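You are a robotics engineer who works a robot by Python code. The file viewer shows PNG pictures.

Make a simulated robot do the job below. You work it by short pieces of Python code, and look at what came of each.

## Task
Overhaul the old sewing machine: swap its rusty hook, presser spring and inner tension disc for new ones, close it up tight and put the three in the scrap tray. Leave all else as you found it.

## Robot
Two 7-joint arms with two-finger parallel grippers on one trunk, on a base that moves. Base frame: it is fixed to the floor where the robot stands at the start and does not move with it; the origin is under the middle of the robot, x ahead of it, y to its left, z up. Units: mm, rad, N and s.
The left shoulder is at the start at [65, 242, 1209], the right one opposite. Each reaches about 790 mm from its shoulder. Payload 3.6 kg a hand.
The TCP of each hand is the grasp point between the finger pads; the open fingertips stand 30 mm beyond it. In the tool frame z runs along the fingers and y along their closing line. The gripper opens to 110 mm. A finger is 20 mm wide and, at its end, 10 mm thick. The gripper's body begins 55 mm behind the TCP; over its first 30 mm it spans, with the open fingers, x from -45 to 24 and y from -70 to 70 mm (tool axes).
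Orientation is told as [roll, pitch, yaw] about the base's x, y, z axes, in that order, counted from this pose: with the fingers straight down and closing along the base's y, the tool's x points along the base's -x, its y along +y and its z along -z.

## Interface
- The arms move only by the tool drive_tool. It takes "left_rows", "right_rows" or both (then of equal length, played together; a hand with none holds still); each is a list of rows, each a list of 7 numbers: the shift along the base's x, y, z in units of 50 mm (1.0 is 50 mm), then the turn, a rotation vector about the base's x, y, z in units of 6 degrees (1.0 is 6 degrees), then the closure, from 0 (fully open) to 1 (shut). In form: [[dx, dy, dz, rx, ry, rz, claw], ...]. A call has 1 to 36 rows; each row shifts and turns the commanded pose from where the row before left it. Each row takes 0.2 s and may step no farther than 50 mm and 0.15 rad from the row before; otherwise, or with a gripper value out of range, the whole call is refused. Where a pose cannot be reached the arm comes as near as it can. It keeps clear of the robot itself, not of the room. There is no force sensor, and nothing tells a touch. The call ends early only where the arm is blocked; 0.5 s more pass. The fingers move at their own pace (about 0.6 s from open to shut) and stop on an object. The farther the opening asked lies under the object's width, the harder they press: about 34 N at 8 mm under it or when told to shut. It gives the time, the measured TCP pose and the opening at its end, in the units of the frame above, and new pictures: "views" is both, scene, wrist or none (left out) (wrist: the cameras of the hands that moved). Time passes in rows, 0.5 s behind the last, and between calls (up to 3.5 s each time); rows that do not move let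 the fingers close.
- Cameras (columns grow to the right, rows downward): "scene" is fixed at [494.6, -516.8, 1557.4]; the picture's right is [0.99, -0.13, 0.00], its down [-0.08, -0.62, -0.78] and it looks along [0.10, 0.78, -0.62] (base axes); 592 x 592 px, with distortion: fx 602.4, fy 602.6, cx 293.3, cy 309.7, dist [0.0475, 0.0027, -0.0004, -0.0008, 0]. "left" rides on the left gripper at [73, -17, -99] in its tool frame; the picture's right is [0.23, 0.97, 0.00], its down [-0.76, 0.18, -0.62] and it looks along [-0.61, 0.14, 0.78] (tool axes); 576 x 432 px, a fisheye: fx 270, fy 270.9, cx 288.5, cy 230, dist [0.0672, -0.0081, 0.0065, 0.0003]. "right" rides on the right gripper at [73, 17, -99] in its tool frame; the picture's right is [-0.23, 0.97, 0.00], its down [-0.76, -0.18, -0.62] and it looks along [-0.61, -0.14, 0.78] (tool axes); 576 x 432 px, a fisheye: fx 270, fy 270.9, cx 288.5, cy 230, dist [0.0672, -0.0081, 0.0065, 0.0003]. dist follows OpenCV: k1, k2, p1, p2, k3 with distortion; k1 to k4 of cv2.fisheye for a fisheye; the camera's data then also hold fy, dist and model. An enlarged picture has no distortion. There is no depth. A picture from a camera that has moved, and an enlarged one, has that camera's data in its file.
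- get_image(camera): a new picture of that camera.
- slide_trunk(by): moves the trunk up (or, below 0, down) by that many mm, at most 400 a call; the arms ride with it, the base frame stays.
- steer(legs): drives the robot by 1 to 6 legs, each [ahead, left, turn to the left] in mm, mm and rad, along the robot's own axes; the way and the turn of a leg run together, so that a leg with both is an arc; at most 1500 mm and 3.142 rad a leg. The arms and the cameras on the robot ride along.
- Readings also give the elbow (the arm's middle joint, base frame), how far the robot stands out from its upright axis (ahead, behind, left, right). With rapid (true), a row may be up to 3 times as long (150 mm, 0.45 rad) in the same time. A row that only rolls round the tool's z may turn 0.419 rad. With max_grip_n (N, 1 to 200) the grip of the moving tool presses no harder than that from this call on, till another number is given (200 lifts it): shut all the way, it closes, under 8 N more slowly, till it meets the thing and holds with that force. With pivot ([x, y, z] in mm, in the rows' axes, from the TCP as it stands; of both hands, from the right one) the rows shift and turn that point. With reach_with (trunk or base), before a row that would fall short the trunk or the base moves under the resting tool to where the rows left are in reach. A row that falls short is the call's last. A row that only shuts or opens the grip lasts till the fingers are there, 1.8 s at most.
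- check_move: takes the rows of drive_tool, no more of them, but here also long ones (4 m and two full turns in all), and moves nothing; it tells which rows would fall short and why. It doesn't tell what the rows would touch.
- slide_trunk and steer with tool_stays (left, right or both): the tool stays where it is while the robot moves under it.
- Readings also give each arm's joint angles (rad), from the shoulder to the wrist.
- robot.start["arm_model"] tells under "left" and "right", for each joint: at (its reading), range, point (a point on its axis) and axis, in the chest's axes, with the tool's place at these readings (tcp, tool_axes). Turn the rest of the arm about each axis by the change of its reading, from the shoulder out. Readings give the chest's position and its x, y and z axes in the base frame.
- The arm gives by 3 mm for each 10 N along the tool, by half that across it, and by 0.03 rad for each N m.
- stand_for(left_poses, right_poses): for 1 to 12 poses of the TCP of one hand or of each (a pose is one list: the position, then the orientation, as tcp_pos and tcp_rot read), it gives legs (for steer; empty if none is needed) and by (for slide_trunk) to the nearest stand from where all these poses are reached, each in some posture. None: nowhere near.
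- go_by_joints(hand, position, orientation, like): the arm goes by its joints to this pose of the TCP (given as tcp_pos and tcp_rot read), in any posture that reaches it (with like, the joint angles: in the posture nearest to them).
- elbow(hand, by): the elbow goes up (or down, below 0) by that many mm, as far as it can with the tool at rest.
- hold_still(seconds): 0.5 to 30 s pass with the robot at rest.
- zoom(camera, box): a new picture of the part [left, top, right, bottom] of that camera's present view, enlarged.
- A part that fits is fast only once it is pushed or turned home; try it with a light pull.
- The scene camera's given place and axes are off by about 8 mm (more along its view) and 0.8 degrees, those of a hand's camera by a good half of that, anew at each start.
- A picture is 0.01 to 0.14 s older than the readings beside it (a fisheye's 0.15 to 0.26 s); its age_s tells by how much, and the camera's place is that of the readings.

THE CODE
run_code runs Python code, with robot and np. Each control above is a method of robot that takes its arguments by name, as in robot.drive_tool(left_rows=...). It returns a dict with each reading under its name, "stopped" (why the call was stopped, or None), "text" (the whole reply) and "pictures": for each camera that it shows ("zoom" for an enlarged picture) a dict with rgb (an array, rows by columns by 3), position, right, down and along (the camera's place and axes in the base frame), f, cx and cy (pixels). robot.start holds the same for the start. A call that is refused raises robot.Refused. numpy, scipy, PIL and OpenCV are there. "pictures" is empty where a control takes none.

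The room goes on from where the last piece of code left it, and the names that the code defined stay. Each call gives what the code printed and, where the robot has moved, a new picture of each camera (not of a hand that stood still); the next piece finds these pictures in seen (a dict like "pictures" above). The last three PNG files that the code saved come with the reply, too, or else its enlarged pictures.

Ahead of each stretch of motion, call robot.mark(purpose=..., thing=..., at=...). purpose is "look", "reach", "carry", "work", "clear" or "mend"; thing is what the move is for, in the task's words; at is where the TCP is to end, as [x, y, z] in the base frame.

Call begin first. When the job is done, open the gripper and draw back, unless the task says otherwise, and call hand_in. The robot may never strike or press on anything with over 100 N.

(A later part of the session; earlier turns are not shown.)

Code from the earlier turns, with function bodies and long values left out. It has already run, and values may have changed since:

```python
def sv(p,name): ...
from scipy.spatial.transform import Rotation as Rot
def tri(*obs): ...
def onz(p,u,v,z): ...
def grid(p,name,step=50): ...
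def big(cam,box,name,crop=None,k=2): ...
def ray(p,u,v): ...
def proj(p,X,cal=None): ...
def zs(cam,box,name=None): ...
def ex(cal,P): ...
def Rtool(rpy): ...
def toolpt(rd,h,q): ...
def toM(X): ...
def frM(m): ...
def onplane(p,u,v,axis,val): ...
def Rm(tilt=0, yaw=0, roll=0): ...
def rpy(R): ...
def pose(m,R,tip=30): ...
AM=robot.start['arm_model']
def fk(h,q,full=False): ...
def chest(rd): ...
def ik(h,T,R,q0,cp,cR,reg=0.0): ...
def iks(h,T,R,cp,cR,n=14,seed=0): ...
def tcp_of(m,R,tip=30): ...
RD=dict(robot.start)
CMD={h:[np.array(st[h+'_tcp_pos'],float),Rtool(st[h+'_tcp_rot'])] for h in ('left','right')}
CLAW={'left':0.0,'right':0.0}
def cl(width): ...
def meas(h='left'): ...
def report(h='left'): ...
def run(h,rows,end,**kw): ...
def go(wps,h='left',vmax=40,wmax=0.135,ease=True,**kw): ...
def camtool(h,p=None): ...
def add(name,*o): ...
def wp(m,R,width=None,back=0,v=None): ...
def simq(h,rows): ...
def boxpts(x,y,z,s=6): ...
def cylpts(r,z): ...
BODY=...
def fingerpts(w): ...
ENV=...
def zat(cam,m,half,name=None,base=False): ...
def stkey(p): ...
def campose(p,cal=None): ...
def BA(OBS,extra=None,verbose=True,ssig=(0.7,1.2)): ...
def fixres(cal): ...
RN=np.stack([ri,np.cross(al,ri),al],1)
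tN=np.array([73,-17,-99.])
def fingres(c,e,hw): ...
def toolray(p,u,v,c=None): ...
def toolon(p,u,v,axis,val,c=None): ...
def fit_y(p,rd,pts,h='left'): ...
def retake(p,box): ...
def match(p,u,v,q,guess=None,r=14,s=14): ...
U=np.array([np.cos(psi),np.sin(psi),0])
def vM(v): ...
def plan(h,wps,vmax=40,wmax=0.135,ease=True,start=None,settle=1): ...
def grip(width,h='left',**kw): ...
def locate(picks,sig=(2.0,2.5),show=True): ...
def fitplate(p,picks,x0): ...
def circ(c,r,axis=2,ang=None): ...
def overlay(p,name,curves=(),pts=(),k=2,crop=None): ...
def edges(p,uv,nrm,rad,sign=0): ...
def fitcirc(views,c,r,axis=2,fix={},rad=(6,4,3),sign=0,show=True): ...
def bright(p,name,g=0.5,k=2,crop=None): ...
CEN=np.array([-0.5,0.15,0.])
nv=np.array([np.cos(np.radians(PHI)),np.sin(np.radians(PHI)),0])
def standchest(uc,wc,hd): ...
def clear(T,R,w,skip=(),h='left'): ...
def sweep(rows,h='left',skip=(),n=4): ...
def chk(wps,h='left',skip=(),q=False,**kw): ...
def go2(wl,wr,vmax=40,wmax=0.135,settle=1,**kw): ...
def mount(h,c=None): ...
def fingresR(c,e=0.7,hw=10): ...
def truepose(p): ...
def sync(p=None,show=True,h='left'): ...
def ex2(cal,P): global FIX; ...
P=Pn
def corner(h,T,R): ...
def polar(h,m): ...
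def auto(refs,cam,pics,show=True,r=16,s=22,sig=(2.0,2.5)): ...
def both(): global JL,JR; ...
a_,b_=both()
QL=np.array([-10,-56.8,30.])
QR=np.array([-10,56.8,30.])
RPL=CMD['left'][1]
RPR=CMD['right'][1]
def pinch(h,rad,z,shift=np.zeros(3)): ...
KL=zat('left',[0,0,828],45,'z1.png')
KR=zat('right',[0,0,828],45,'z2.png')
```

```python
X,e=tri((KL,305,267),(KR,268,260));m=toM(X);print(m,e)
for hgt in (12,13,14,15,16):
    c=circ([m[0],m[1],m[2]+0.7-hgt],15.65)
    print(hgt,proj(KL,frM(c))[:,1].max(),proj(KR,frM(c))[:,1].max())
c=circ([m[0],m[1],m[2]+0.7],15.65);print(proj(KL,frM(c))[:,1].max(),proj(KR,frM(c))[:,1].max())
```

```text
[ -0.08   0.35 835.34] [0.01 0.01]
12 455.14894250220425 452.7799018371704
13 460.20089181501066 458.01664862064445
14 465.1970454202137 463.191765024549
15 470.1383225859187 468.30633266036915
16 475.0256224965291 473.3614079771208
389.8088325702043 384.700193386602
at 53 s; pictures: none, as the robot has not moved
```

```python
for sh in ([-13,-55,0],[-20,-52,0],[-20,-52,-2],[-5,46,0],[-15,46,0]):
    print(sh)
    for h in ('left','right'): print('  ',h,clear(*pinch(h,16,835,np.array(sh,float)),110,h=h)[:4])
```

```text
[-13, -55, 0]
   left [(-9.0, 'body', 'head'), (6.2, 'fing', 'head'), (17.1, 'fing', 'bed'), (20.1, 'cam', 'head')]
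   right [(16.5, 'fing', 'bed'), (33.7, 'fing', 'base'), (36.2, 'body', 'pillar'), (37.1, 'box', 'bed')]
[-20, -52, 0]
   left [(-5.0, 'body', 'head'), (6.2, 'fing', 'head'), (17.1, 'fing', 'bed'), (20.9, 'box', 'bed')]
   right [(16.5, 'fing', 'bed'), (33.7, 'fing', 'base'), (38.3, 'body', 'bed'), (43.1, 'box', 'bed')]
[-20, -52, -2]
   left [(-5.0, 'body', 'head'), (8.2, 'fing', 'head'), (15.1, 'fing', 'bed'), (18.9, 'box', 'bed')]
   right [(14.5, 'fing', 'bed'), (31.7, 'fing', 'base'), (36.3, 'body', 'bed'), (42.2, 'box', 'bed')]
[-5, 46, 0]
   left [(17.1, 'fing', 'bed'), (34.3, 'fing', 'base'), (42.9, 'fing', 'head'), (48.3, 'fing', 'plate')]
   right [(16.5, 'fing', 'bed'), (23.1, 'fing', 'head'), (24.9, 'body', 'head'), (30.7, 'box', 'bed')]
[-15, 46, 0]
   left [(17.1, 'fing', 'bed'), (34.3, 'fing', 'base'), (43.1, 'fing', 'head'), (48.3, 'fing', 'plate')]
   right [(16.5, 'fing', 'bed'), (31.7, 'fing', 'head'), (33.7, 'fing', 'base'), (34.8, 'body', 'head')]
at 53 s; pictures: none, as the robot has not moved
```

```python
sh=np.array([-12,45.7,0.])
robot.mark(purpose='carry',thing='bobbin case with its bobbin',at=pinch('left',14,830.5,sh)[0].tolist())
r=go2([(*pinch('left',14.0,836,sh),0.0),(*pinch('left',14.0,832.5,sh),0.0,3)],[(*pinch('right',14.0,836,sh),0.0),(*pinch('right',14.0,832.5,sh),0.0,3)],vmax=8)
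KL=zat('left',[-12,40,824],70,'z1.png');KR=zat('right',[-12,40,824],70,'z2.png')
```

```text
left tipM [-63.99  70.78 843.29] err M [0.54 0.63 1.48] rot err mrad [2.63 3.89 6.82] w 109.9 q [ 1.39  0.93 -2.07  1.15 -0.48  1.41 -2.65] stopped None
right tipM [-69.77  49.95 842.12] err M [ 0.14 -0.89  0.84] rot err mrad [-2.04  1.91 -5.8 ] w 110.1 q [ 0.95 -0.02 -1.37  1.11 -1.58  0.5  -1.11] stopped None
at 55 s; pictures: scene, right, left, z1.png, z2.png
```

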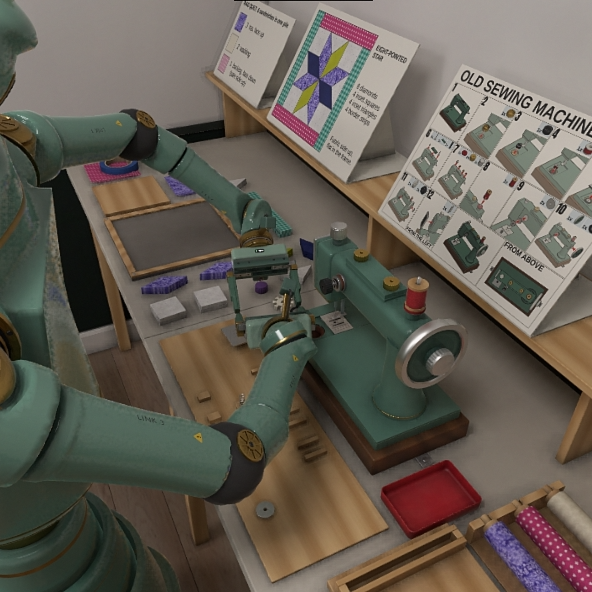

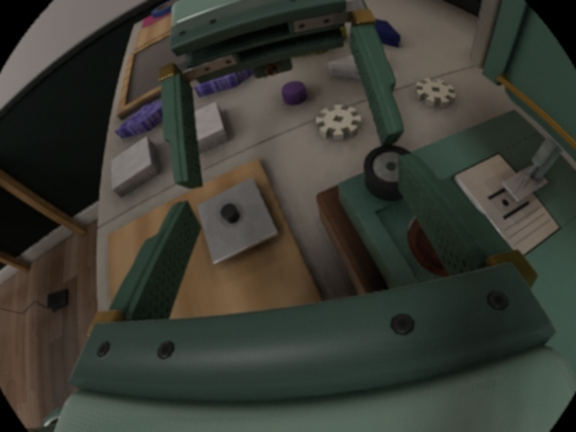

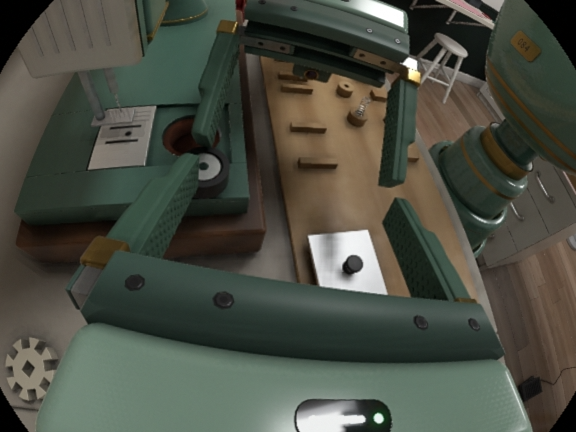

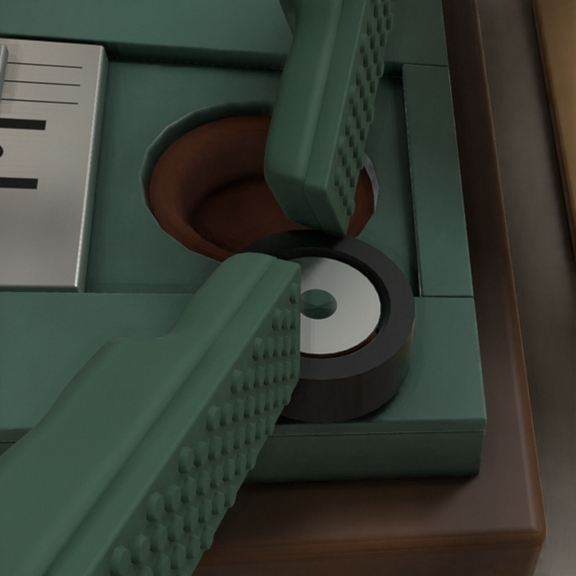

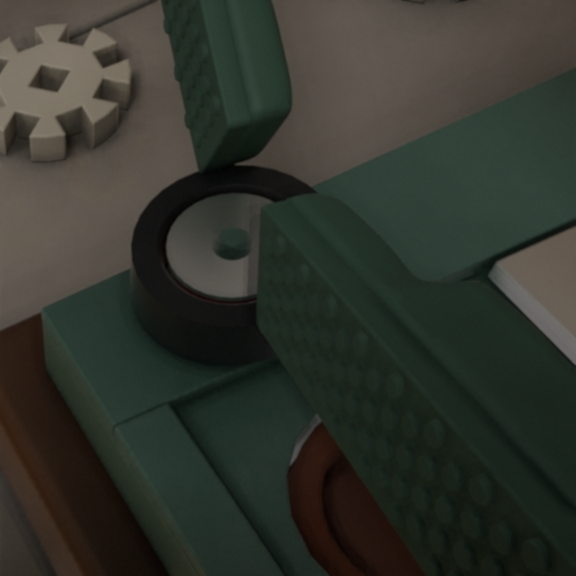

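```python
c_=locate([(KL,'nFR',105,45),(KL,'nFL',78,287),(KL,'rFR',402,64),(KL,'rFL',421,296),(KL,'bedFL',487,420)])
d_=locate([(KR,'gear1',48,76),(KR,'bedFL',41,307),(KR,'rFL',169,403),(KR,'nFL',490,264)])
X,e=tri((KL,318,303),(KR,232,243));m=toM(X);print(m,e,corner('left',*c_),corner('right',*d_))
gap=m[2]+0.7-12.8-818.2;print('gap',gap)
zc=832.5-np.clip(gap,0,3)-0.8
r=go2([(*pinch('left',14.0,zc,sh),0.0)],[(*pinch('right',14.0,zc,sh),0.0)],vmax=2,settle=0)
robot.mark(purpose='clear',thing='bobbin case with its bobbin',at=pinch('left',35,845,sh)[0].tolist())
r=go2([(*pinch('left',19,zc+1,sh),0.0,2.5),(*pinch('left',35,845,sh),0.0)],[(*pinch('right',19,zc+1,sh),0.0,2.5),(*pinch('right',35,845,sh),0.0)],vmax=10)
KL=zat('left',[-8,25,818],70,'z1.png');KR=zat('right',[-12,40,824],70,'z2.png')
```

```text
station [-0.08  1.37 -0.5  -0.63  0.22 -0.3 ] res [-1.2  0.4  0.2  0.1  1.9  0.2  0.1 -0.3 -0.5 -0.3]
left cam-based tip [-63.08  71.82 842.53] minus cmd [1.44 1.66 0.73] rot [4.59 4.32 7.88]
station [ 0.98  0.84  0.31 -2.01  2.29  1.03] res [ 0.7  0.8  0.1  0.2 -1.1 -0.3  0.5 -0.3]
right cam-based tip [-68.77  49.32 842.3 ] minus cmd [ 1.07 -1.51  1.03] rot [-2.09  0.83 -7.74]
[-11.15  45.95 833.24] [0.11 0.11] [ -7.12  61.53 833.1 ] [-15.11  30.25 833.16]
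gap 2.9369170945357155
left tipM [-64.65  71.64 842.09] err M [-0.12  1.49  4.01] rot err mrad [2.91 0.21 5.04] w 109.8 q [ 1.38  0.92 -2.07  1.13 -0.48  1.42 -2.67] stopped None
right tipM [-70.49  50.5  841.88] err M [-0.74 -0.38  4.17] rot err mrad [ 4.64 -7.37 -6.74] w 110.1 q [ 0.94 -0.02 -1.36  1.1  -1.57  0.5  -1.14] stopped None
left tipM [-59.77  87.36 856.17] err M [-0.48 -3.09  1.78] rot err mrad [-0.41  4.46 -0.01] w 109.9 q [ 1.39  0.95 -2.02  1.11 -0.56  1.5  -2.66] stopped None
right tipM [-76.47  30.96 856.28] err M [-0.98  0.29  2.34] rot err mrad [3.99 1.49 0.37] w 110.1 q [ 0.97  0.06 -1.39  1.24 -1.62  0.5  -1.02] stopped None
at 57 s; pictures: scene, right, left, z1.png, z2.png
```

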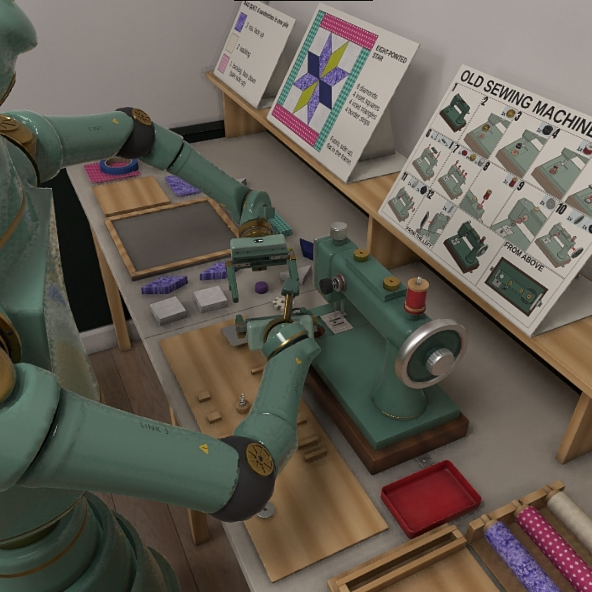

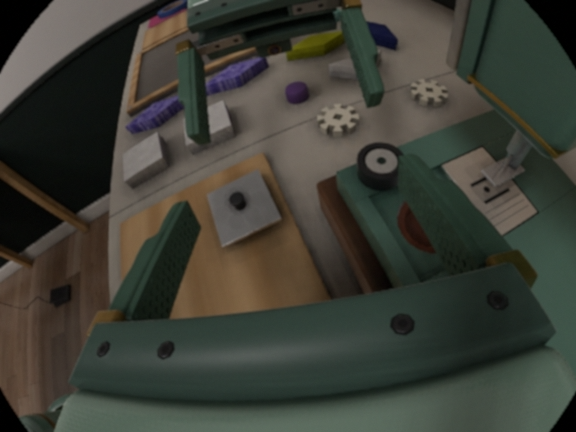

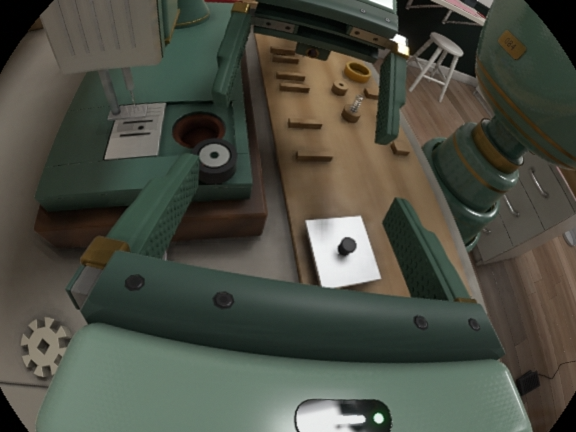

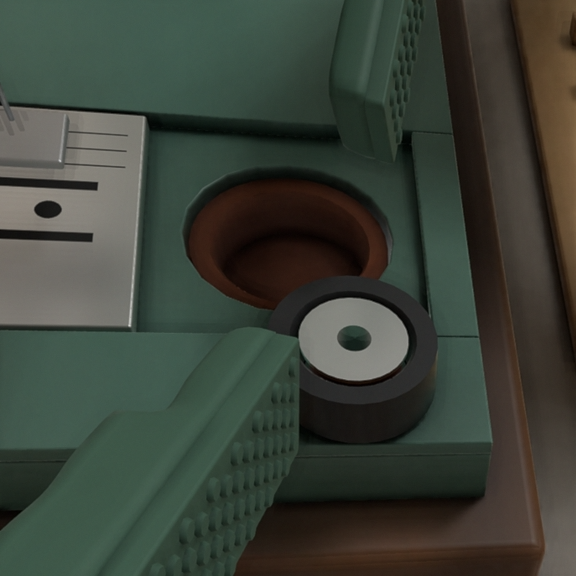

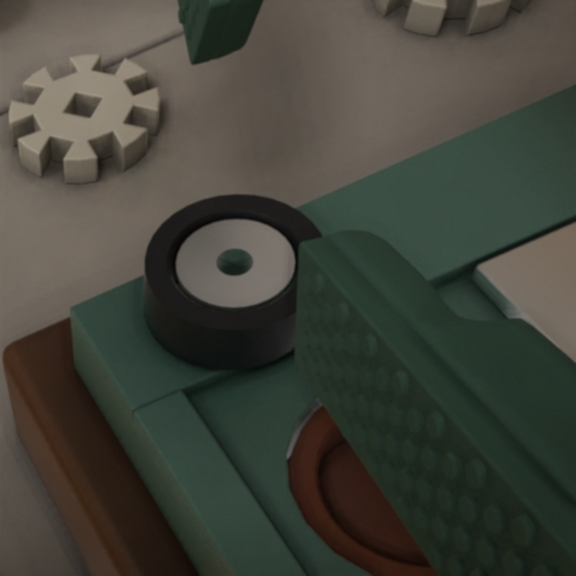

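```python
c_=locate([(KL,'nFR',145,117),(KL,'nFL',131,326),(KL,'nhole',48,209),(KL,'rFR',412,131),(KL,'rFL',431,337),(KL,'bedFL',492,442)])
d_=locate([(KR,'gear1',82,106),(KR,'bedFL',71,308),(KR,'rFL',184,391),(KR,'nFL',476,266)])
X,e=tri((KL,353,338),(KR,235,262));CASE=toM(X);print(CASE,e)
K2=zat('left',[0,0,808],32)
overlay(K2,'z1.png',[circ([-0.5,0.15,811.2],21.6),circ([-0.5,0.15,811.2],17.3),circ([-0.5,0.15,803],16.2),circ([-0.5,0.15,799],16.2)])
NH=zat('scene',[-231.5,-192,772],20);K3=zat('left',[-231.5,-192,772],22,'z3.png');bright(NH,'z2.png',0.8)
```

```text
station [ 0.    3.4  -0.6  -0.62  0.17  0.03] res [ 0.3 -1.   0.2  0.7 -0.7  0.6  0.5  0.7  0.5 -1.3 -0.8  0.2]
left cam-based tip [-58.12  91.06 854.15] minus cmd [ 1.21  0.59 -0.21] rot [ 2.51  5.42 -0.92]
station [0.49 2.16 1.01 1.12 1.47 2.5 ] res [ 0.9 -0.6 -0.1  0.1 -0.4 -0.1 -0.1  0.5]
right cam-based tip [-75.25  31.51 854.79] minus cmd [0.21 0.84 0.84] rot [ 4.82  1.2  -1.14]
[-12.8   44.53 831.42] [0. 0.]
at 57 s; pictures: z1.png, z3.png, z2.png
```

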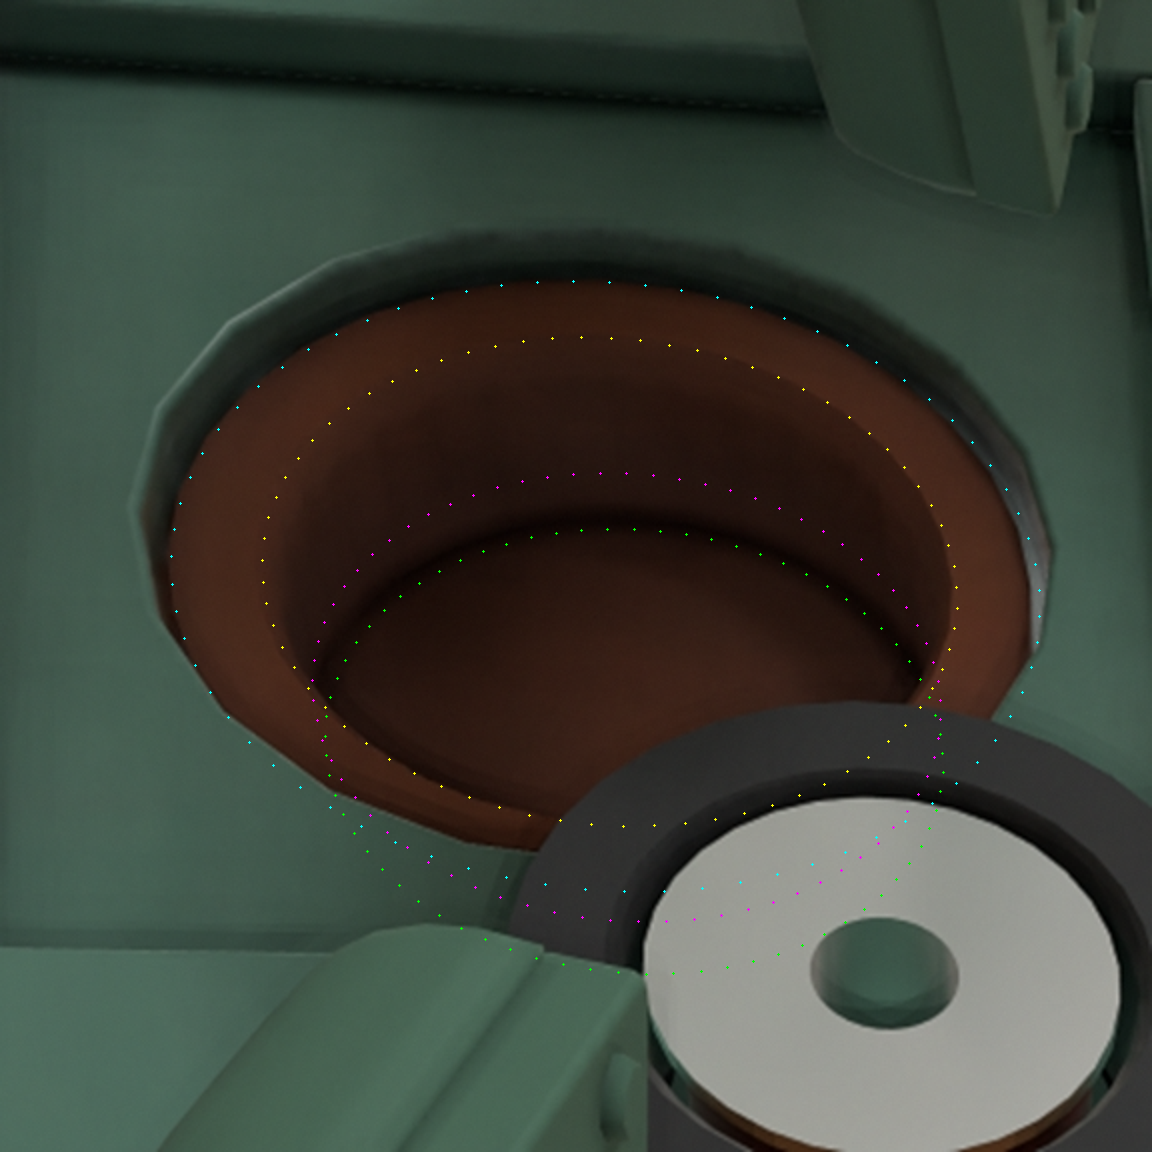

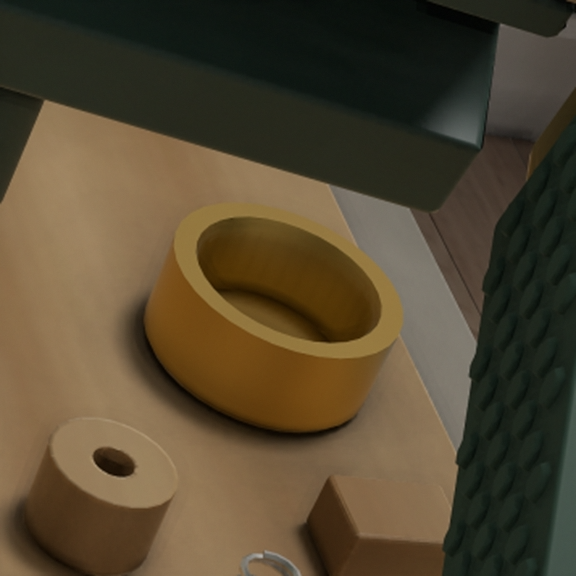

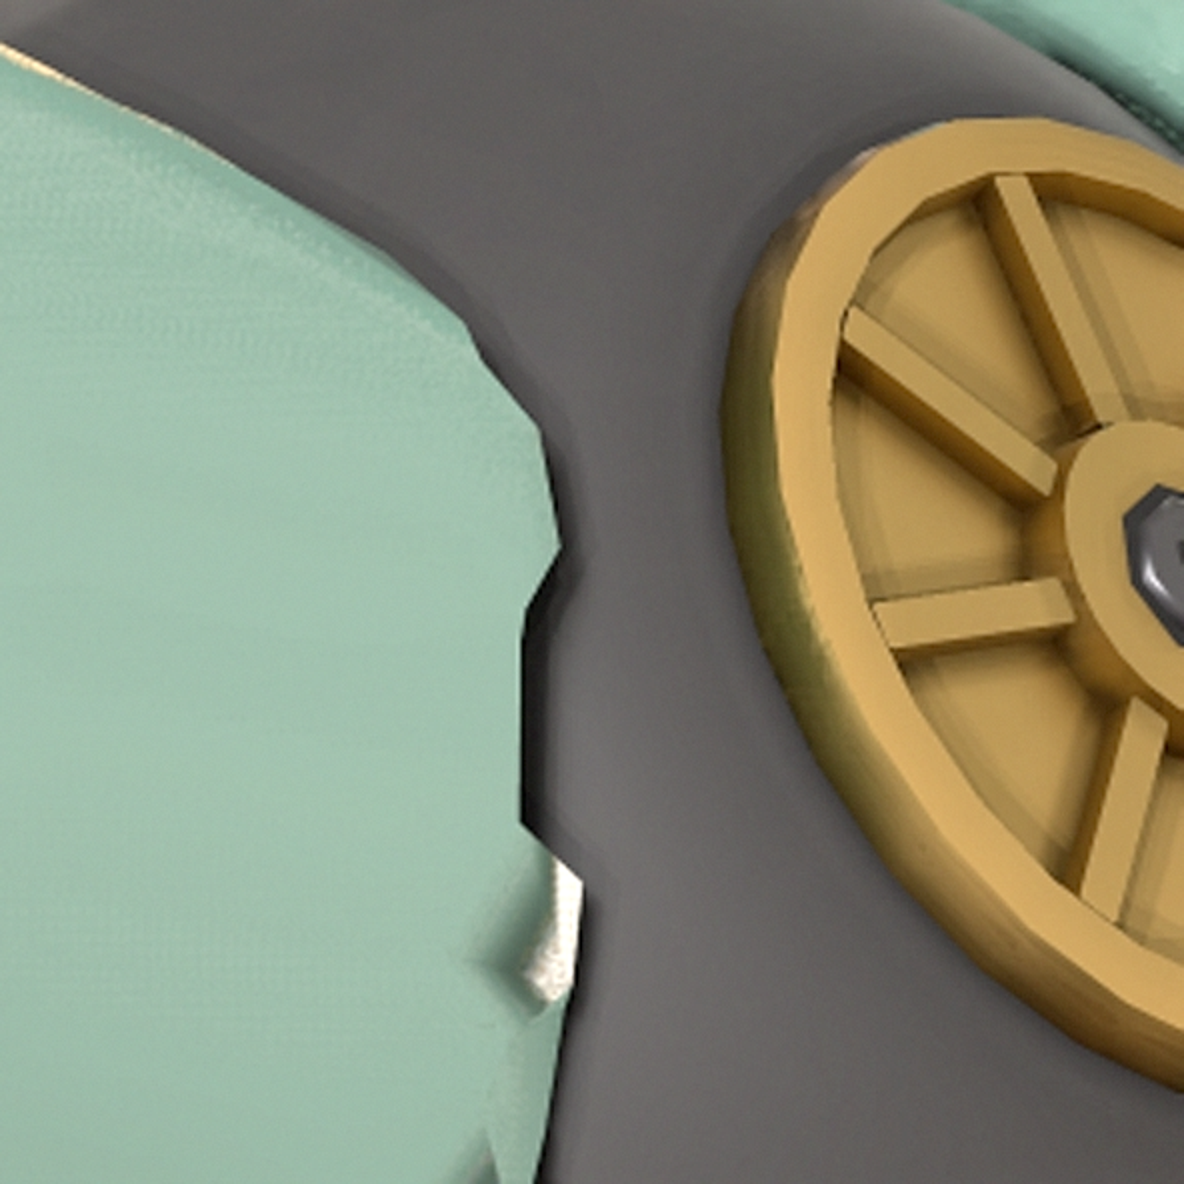

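```python
cube=boxpts((-14,14),(-14,14),(-27,1),5)
BODY['cam']=np.vstack([tN+cube@RN.T,boxpts((30,80),(-22,0),(-142,-112))])
ENV['case']=([-29,28,818],[3,61,832.2]);ENV['head']=([11,-30,899],[76,39,1003])
def low(m,R,width=None,v=None):
    """pose with the fingertips' low edge at m"""
    q=np.array([-10 if R[2,0]>0 else 10,0,30.]);t=(frM(m)-R@q,R,None if width is None else cl(width))
    return t+(v,) if v else t
def lowof(T,R): return toM(T+R@np.array([-10 if R[2,0]>0 else 10,0,30.]))
CMD['right']=[d_[0],d_[1]];CMD['left']=[c_[0],c_[1]]
RH=Rm(45,20,180)
print(clear(*low([-0.5,0.15,802],RH)[:2],11,h='right')[:7]);print(clear(*low([-0.5,0.15,840],RH)[:2],11,h='right')[:5])
wr=[low([-45,-5,850],Rm(56,48,180),0),low([-3,-1,828],RH,0)]
chk(wr,'right',q=True,vmax=20)
```

```text
[(-16.2, 'fing', 'bed'), (1.0, 'fing', 'base'), (5.8, 'fing', 'case'), (9.2, 'cam', 'tension'), (21.1, 'cam', 'head'), (25.9, 'cam', 'arm'), (26.2, 'fing', 'foot')]
[(13.5, 'body', 'tension'), (13.6, 'cam', 'tension'), (15.4, 'fing', 'case'), (20.7, 'fing', 'head'), (21.1, 'cam', 'head')]
10 rows: every row is in reach
clearance [(7.6, ('cam', 'tension'), 7), (9.8, ('fing', 'bed'), 9), (17.2, ('fing', 'case'), 9), (23.7, ('cam', 'head'), 9)]
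    [ 0.98  0.07 -1.41  1.27 -1.78  0.45 -0.79] 0.0
    [ 0.81  0.03 -1.18  1.43 -2.84  0.81 -0.07] 0.0
    [ 1.56 -0.23 -2.17  1.27 -2.86  0.76  1.45] 0.001
    [ 1.53 -0.34 -2.18  1.09 -2.67  0.86  1.36] 0.0
at 57 s; pictures: scene
```

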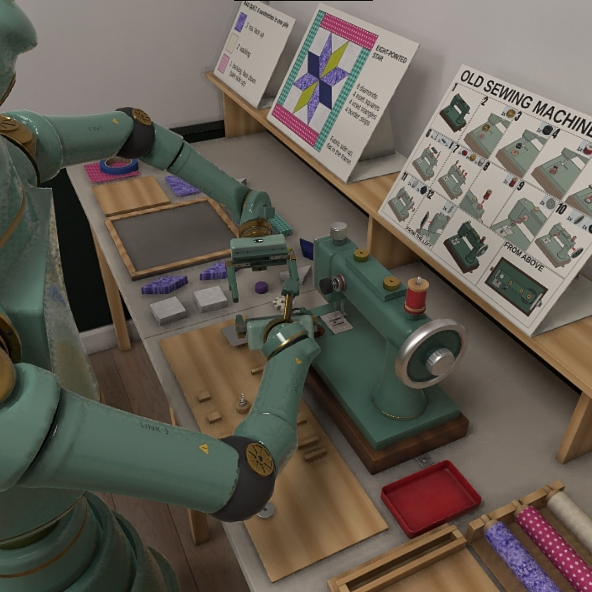

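```python
def longrows(h,wps):
    T,R=CMD[h];rows=[];c=CLAW[h]
    for w in wps:
        c=c if w[2] is None else w[2]
        rows.append([float(x) for x in (*((w[0]-T)/50),*(Rot.from_matrix(w[1]@R.T).as_rotvec()/np.radians(6)),c)]);T,R=w[0],w[1]
    return rows
def chkall(h,wps):
    print(robot.check_move(**{h+'_rows':longrows(h,wps)})['text'])
    rows,_=plan(h,wps,vmax=15);sweep(rows,h,n=7)
ENV['tray']=([-64,-426,755],[68,-340,779]);ENV['kit']=([-260,-800,755],[200,-435,812])
RH=Rm(45,12,180);RT=Rm(45,0,180)
wr=[low([-50,-5,850],Rm(56,42,180),0),low([-3,-1,828],RH,0),low([-0.5,0,802],RH),low([-0.5,0,835],RH),low([-90,-30,850],RH),low([-100,-330,840],RT),low([-10,-383,800],RT),low([-10,-383,765],RT),low([-10,-383,800],RT),
low([-200,-230,810],RH),low([-231.5,-192,767],RH),low([-231.5,-192,820],RH),low([-90,-30,850],RH),low([-0.5,0,835],RH)]
chkall('right',wr)
for w in wr[5:11]:
    c_0,R_0=chest(RD);print(np.linalg.norm(w[0]-190*w[1][:,2]-(c_0+R_0@np.array(AM['right']['point'][1]))).round(),toM(w[0]-190*w[1][:,2]))
```

```text
every row is in reach
clearance [(-14.0, ('fing', 'bed'), 11), (-11.8, ('fing', 'tray'), 49), (-8.3, ('fing', 'newhook'), 72), (3.2, ('fing', 'base'), 11), (5.4, ('body', 'kit'), 49), (6.9, ('fing', 'table'), 49), (10.9, ('fing', 'case'), 11)]
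356.0 [-248.49 -330.   1002.63]
453.0 [-158.49 -383.    962.63]
473.0 [-158.49 -383.    927.63]
453.0 [-158.49 -383.    962.63]
317.0 [-345.25 -260.87  972.63]
346.0 [-376.75 -222.87  929.63]
at 57 s; pictures: scene
```

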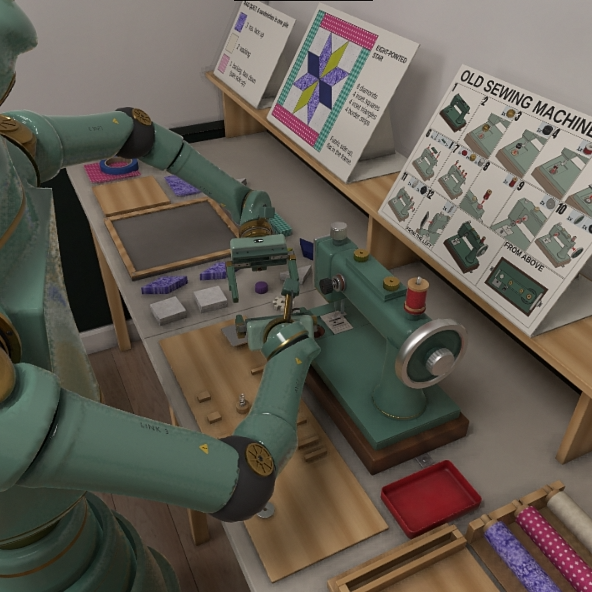

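```python
robot.mark(purpose='reach',thing='rusty hook',at=low([-0.5,0.15,802],RH)[0].tolist())
r=go([low([-50,-5,850],Rm(56,42,180),0),low([-2,0,824],RH,0)],h='right',vmax=18)
KR=zat('right',[5,10,815],85,'z1.png');KR2=zs('right',[60,10,260,210],'z2.png');KL=zat('left',[-3,10,815],60,'z3.png')
print([(k,proj(KR,P[k]).round().tolist()) for k in ('nFL','nFR','rFL','rFR','nhole')])
print([(k,proj(KR2,P[k]).round().tolist()) for k in ('gear1','gear2','boltL','bedFL')])
```

```text
right tipM [  4.09   0.52 832.31] err M [-0.78 -0.93  1.29] rot err mrad [-3.66  0.59  2.36] w 0.0 q [ 1.13 -0.28 -1.6   1.03  0.63 -1.23 -1.57] stopped None
[('nFL', [186.0, 165.0]), ('nFR', [519.0, 160.0]), ('rFL', [162.0, 476.0]), ('rFR', [517.0, 496.0]), ('nhole', [351.0, 72.0])]
[('gear1', [328.0, 553.0]), ('gear2', [365.0, 327.0]), ('boltL', [483.0, 497.0]), ('bedFL', [467.0, 673.0])]
at 61 s; pictures: scene, right, z1.png, z2.png, z3.png
```

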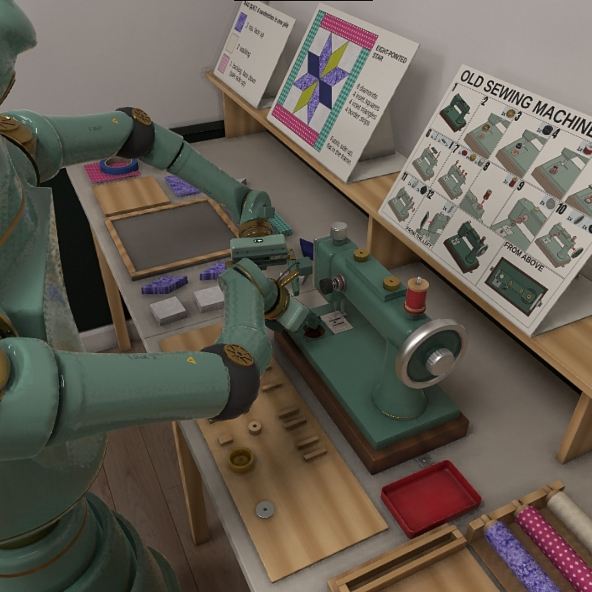

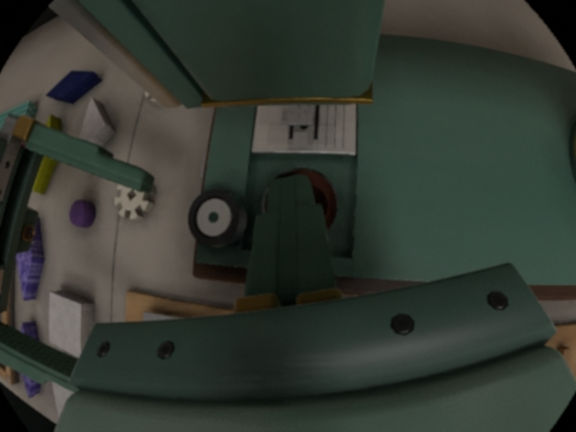

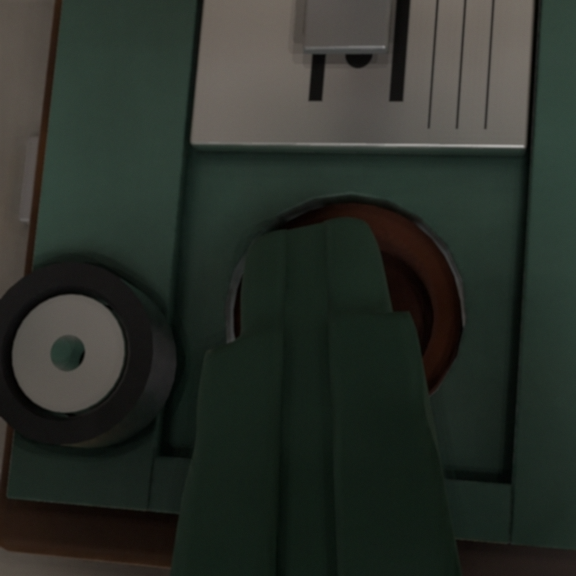

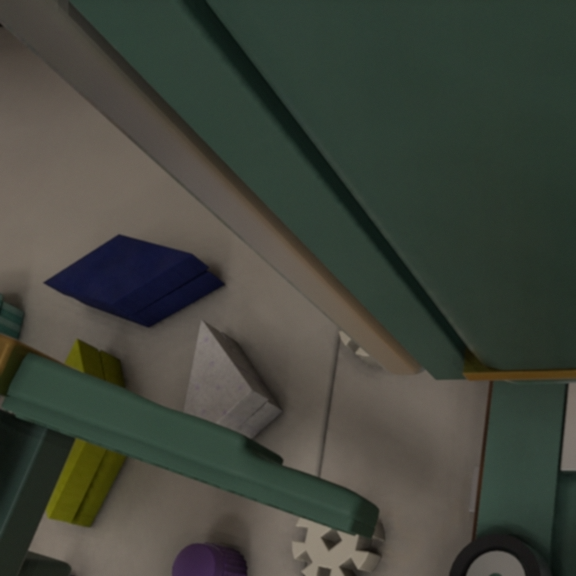

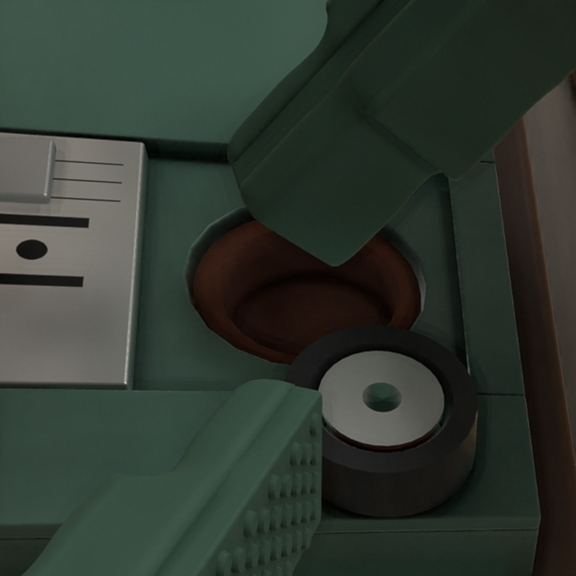

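```python
d_=locate([(KR,'nFL',191,146),(KR,'nFR',525,149),(KR,'nhole',358,54),(KR,'rFL',153,456),(KR,'rFR',511,483),(KR,'bedFL',7,497),(KR2,'gear1',331,540)])
print('low edge',lowof(*d_),'seen by left',proj(KL,d_[0]+d_[1]@np.array([-10,-6,30.])))
CMD['right']=[d_[0],d_[1]]
r=go([low([-0.5,0.15,816],RH),low([-0.5,0.15,802.3],RH,v=4)],h='right',vmax=6)
r=grip(17,'right')
r=robot.hold_still(seconds=0.5);RD.update(r);report('right')
KR=zat('right',[5,10,815],85,'z1.png');KL=zat('left',[-3,10,815],60,'z2.png')
```

```text
station [  0.92   3.12   0.52   0.14  -2.43 -25.91] res [-1.2 -0.6 -1.3 -1.  -0.8  0.9  3.  -0.1  0.7  0.7  1.6  0.5 -2.  -0.4]
right cam-based tip [  1.61   1.69 832.89] minus cmd [-3.24 -0.34  1.77] rot [-3.35 -3.47 30.33]
low edge [ -5.24  -0.01 825.8 ] seen by left [340.56 265.51]
right tipM [  8.12   1.53 808.58] err M [ 1.66  0.53 -0.71] rot err mrad [ -3.55   1.86 -26.93] w 0.0 q [ 1.1  -0.34 -1.63  0.89  0.58 -1.14 -1.56] stopped None
right tipM [  9.37   2.36 808.49] err M [ 2.9   1.37 -0.81] rot err mrad [ -4.77   1.15 -26.34] w 10.8 q [ 1.1  -0.34 -1.63  0.89  0.58 -1.15 -1.56] stopped None
right tipM [  9.37   2.36 808.59] err M [ 2.9   1.37 -0.71] rot err mrad [ -4.77   1.15 -26.34] w 10.8 q [ 1.1  -0.34 -1.63  0.89  0.58 -1.15 -1.56] stopped None
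at 71 s; pictures: scene, right, z1.png, z2.png
```

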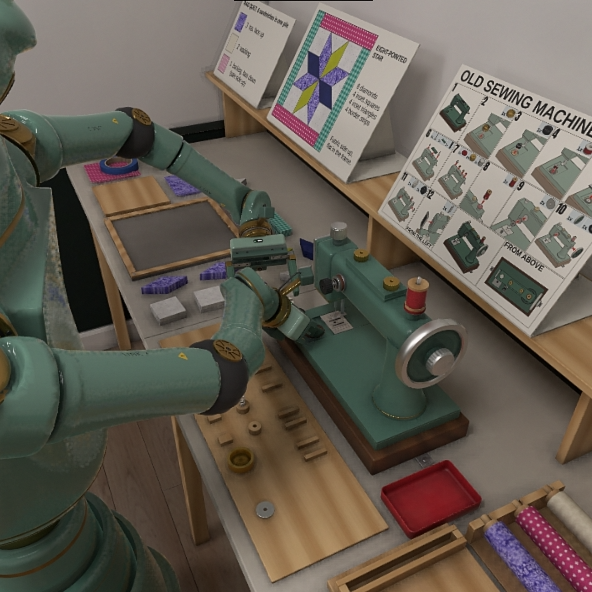

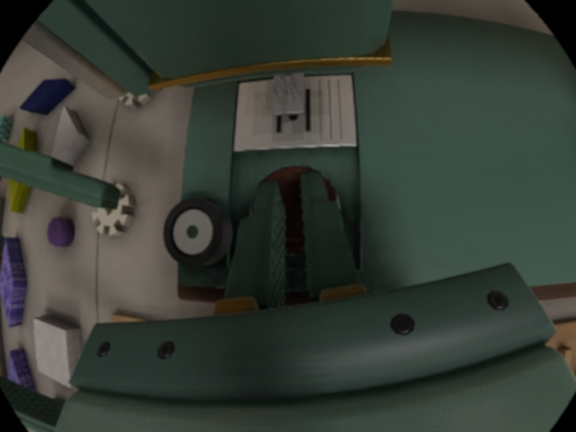

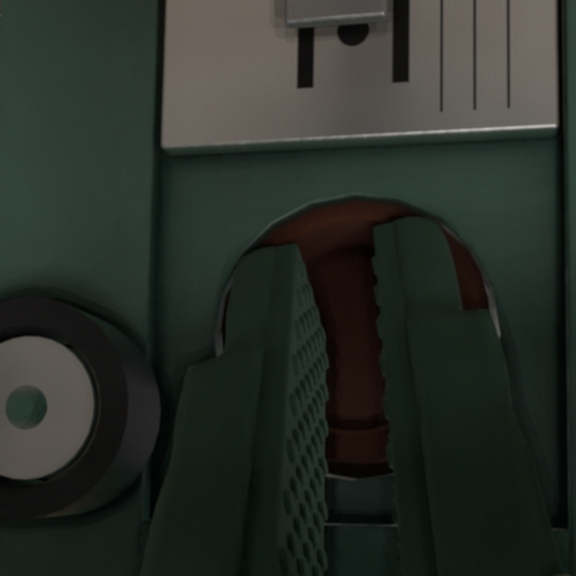

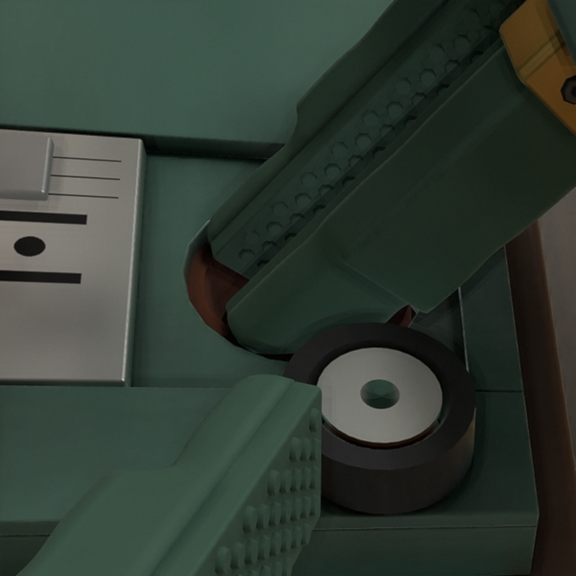

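```python
robot.mark(purpose='carry',thing='rusty hook',at=low([0.5,1,836],RH)[0].tolist())
r=go([low([0.4,0.8,804],RH,v=2),low([0.4,0.8,822],RH,v=4),low([-1,0,836],RH,v=7)],h='right')
KR=zat('right',[5,10,825],85,'z1.png');KL=zat('left',[-3,10,825],60,'z2.png')
```

```text
right tipM [  6.94   1.07 842.56] err M [ 1.01  0.12 -0.41] rot err mrad [ -2.83   3.44 -23.52] w 10.9 q [ 1.14 -0.29 -1.57  1.02  0.64 -1.27 -1.55] stopped None
at 76 s; pictures: scene, right, z1.png, z2.png
```

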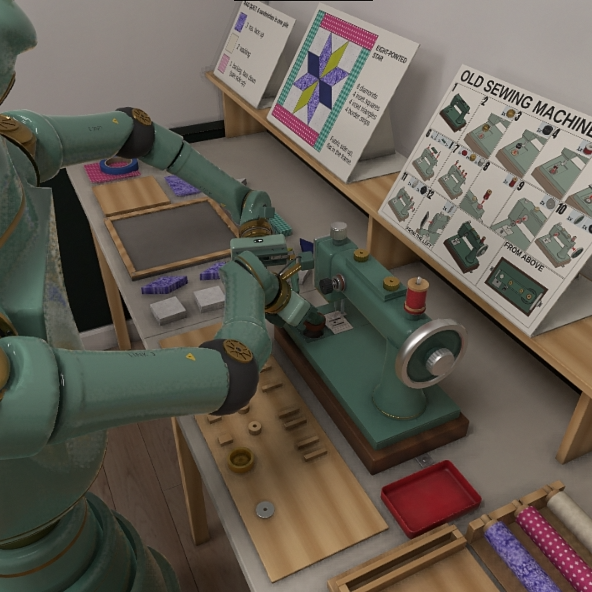

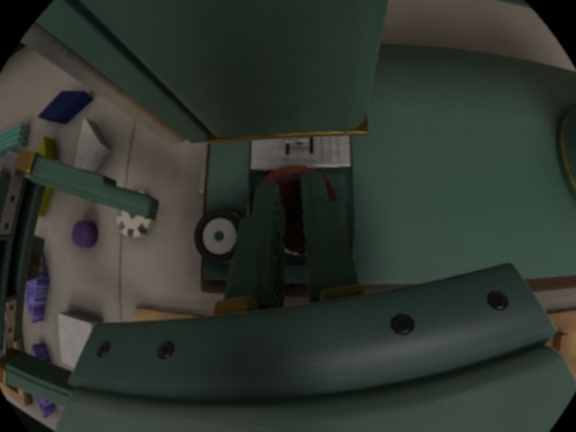

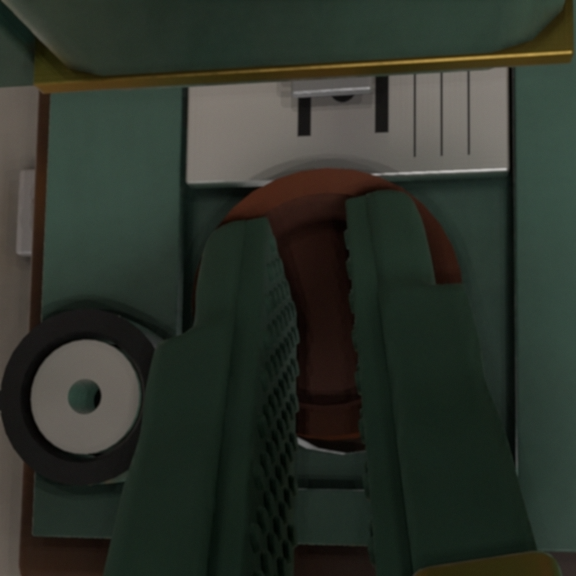

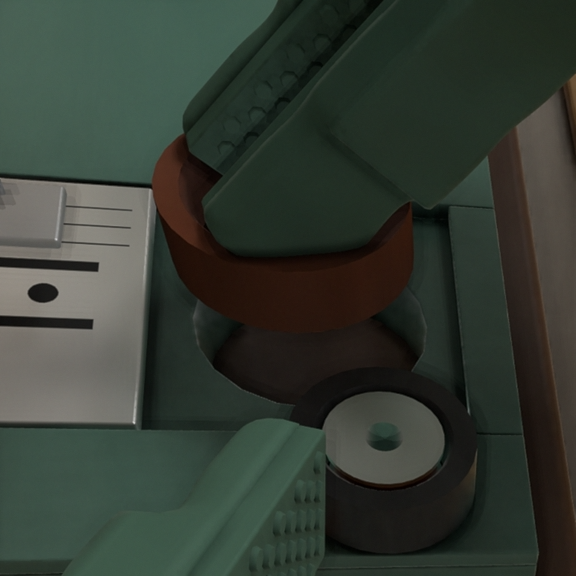

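```python
CMD['right']=[CMD['right'][0]+0.5*U,meas('right')[1]]
wr=[low([-85,-30,852],RH),low([-100,-300,850],RT),low([-40,-378,830],RT),low([15,-378,800],RT)]
if chk(wr,'right'):
    robot.mark(purpose='carry',thing='rusty hook',at=low([15,-378,767],RT)[0].tolist())
    r=go(wr,h='right',vmax=35)
KR=zat('right',[5,-378,770],120,'z1.png');KS=zat('scene',[5,-378,780],60,'z2.png');KL=zat('left',[0,0,812],35,'z3.png')
print(proj(KR,P['boltR']),proj(KR,P['boardBR']),proj(KR,P['bedFR']))
```

```text
16 rows: every row is in reach
clearance [(15.0, ('cam', 'tension'), 1), (15.6, ('body', 'wheel'), 15), (17.7, ('fing', 'case'), 1), (21.0, ('fing', 'bed'), 1)]
right tipM [  23.02 -379.6   806.19] err M [ 0.92 -1.64 -0.91] rot err mrad [ 5.87  0.29 -3.71] w 11.4 q [ 1.14  0.63 -1.55  1.52  0.59 -0.93 -1.68] stopped None
[ 84.3  211.23] [388.04 550.43] [-82.64 523.87]
at 81 s; pictures: scene, right, z1.png, z2.png, z3.png
```

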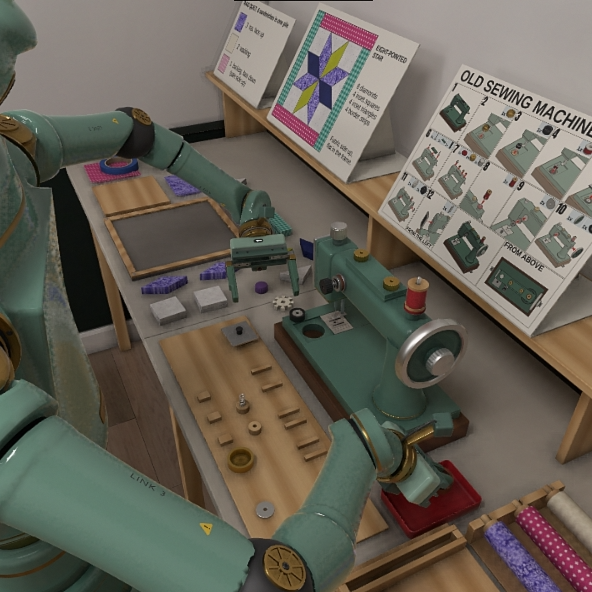

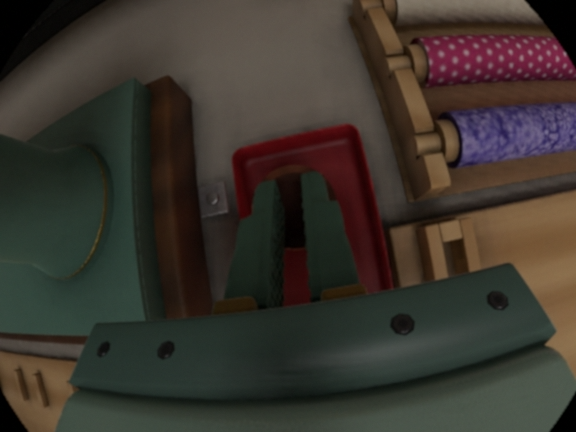

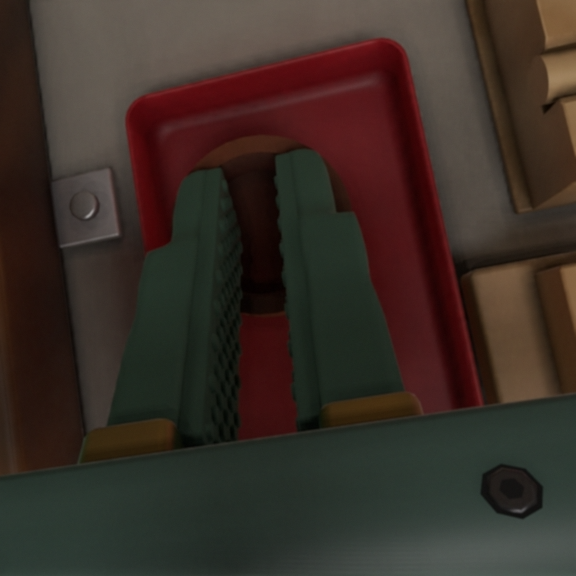

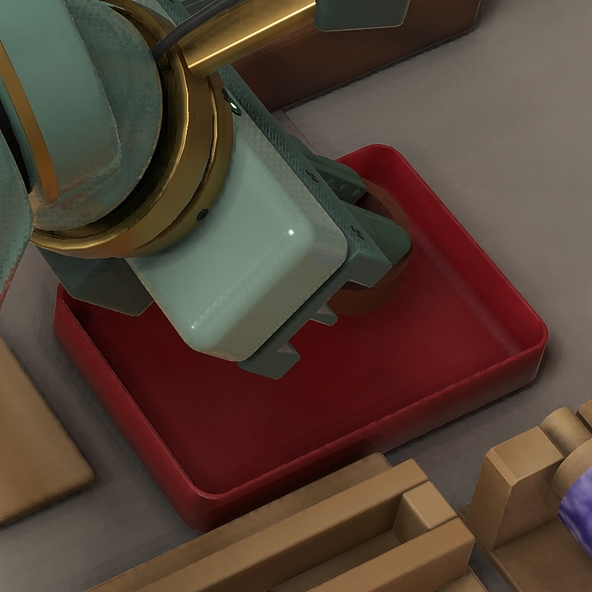

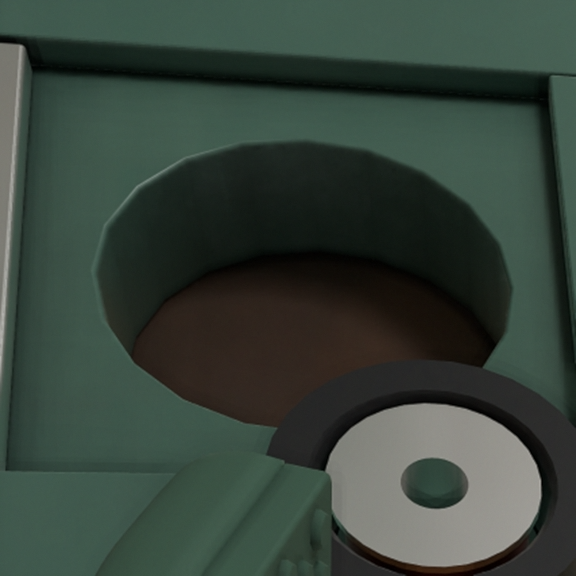

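```python
locate([(KR,'boltR',84,205)],show=False)
print([toM(tri((KR,*a),(KS,*b))[0]) for a,b in (((131,100),(378,145)),((402,40),(549,335)))])
r=go([low([17,-378,775],RT),low([17,-378,768],RT,v=4)],h='right',vmax=14,ease=False)
robot.mark(purpose='clear',thing='rusty hook',at=low([10,-378,800],RT)[0].tolist())
r=grip(0,'right')
RN_=Rm(45,40,180)
wr=[low([17,-378,790],RT,v=12),low([-50,-370,822],RT),low([-190,-230,812],Rm(45,32,180)),low([-232,-192,790],RN_,v=25)]
if chk(wr,'right',skip=(('fing','tray'),)):
    robot.mark(purpose='reach',thing='new hook',at=low([-232,-192,767],RN_)[0].tolist())
    r=go(wr,h='right',vmax=35)
KR=zat('right',[-225,-185,772],110,'z1.png');KS=zat('scene',[5,-378,770],60,'z2.png');KS2=zat('scene',[-231,-192,780],35,'z3.png')
print([(k,proj(KR,P[k]).round().tolist()) for k in ('holder2','hooktop','springtop','disc')])
```

```text
[array([  64.66, -342.88,  780.32]), array([  63.56, -424.67,  783.2 ])]
right tipM [  26.   -377.53  774.93] err M [ 1.85  0.42 -0.21] rot err mrad [ 5.17 -2.05 -2.12] w 11.4 q [ 1.09  0.58 -1.56  1.42  0.51 -0.85 -1.67] stopped None
right tipM [  23.14 -377.78  773.69] err M [-0.97  0.23 -1.41] rot err mrad [ 3.86 -0.38 -3.83] w 0.9 q [ 1.09  0.58 -1.56  1.42  0.51 -0.85 -1.67] stopped None
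13 rows: every row is in reach
clearance [(12.0, ('fing', 'newhook'), 12), (12.1, ('body', 'kit'), 1), (13.6, ('fing', 'table'), 1), (23.7, ('body', 'bed'), 1)]
right tipM [-226.5  -188.49  795.97] err M [-0.04 -0.91 -1.11] rot err mrad [ 0.51 -0.31 -8.5 ] w 0.9 q [ 0.94  0.7  -1.8   2.2   0.27 -1.05 -1.78] stopped None
[('holder2', [214.0, 90.0]), ('hooktop', [294.0, 333.0]), ('springtop', [9.0, -44.0]), ('disc', [659.0, 535.0])]
at 86 s; pictures: scene, right, z1.png, z2.png, z3.png
```

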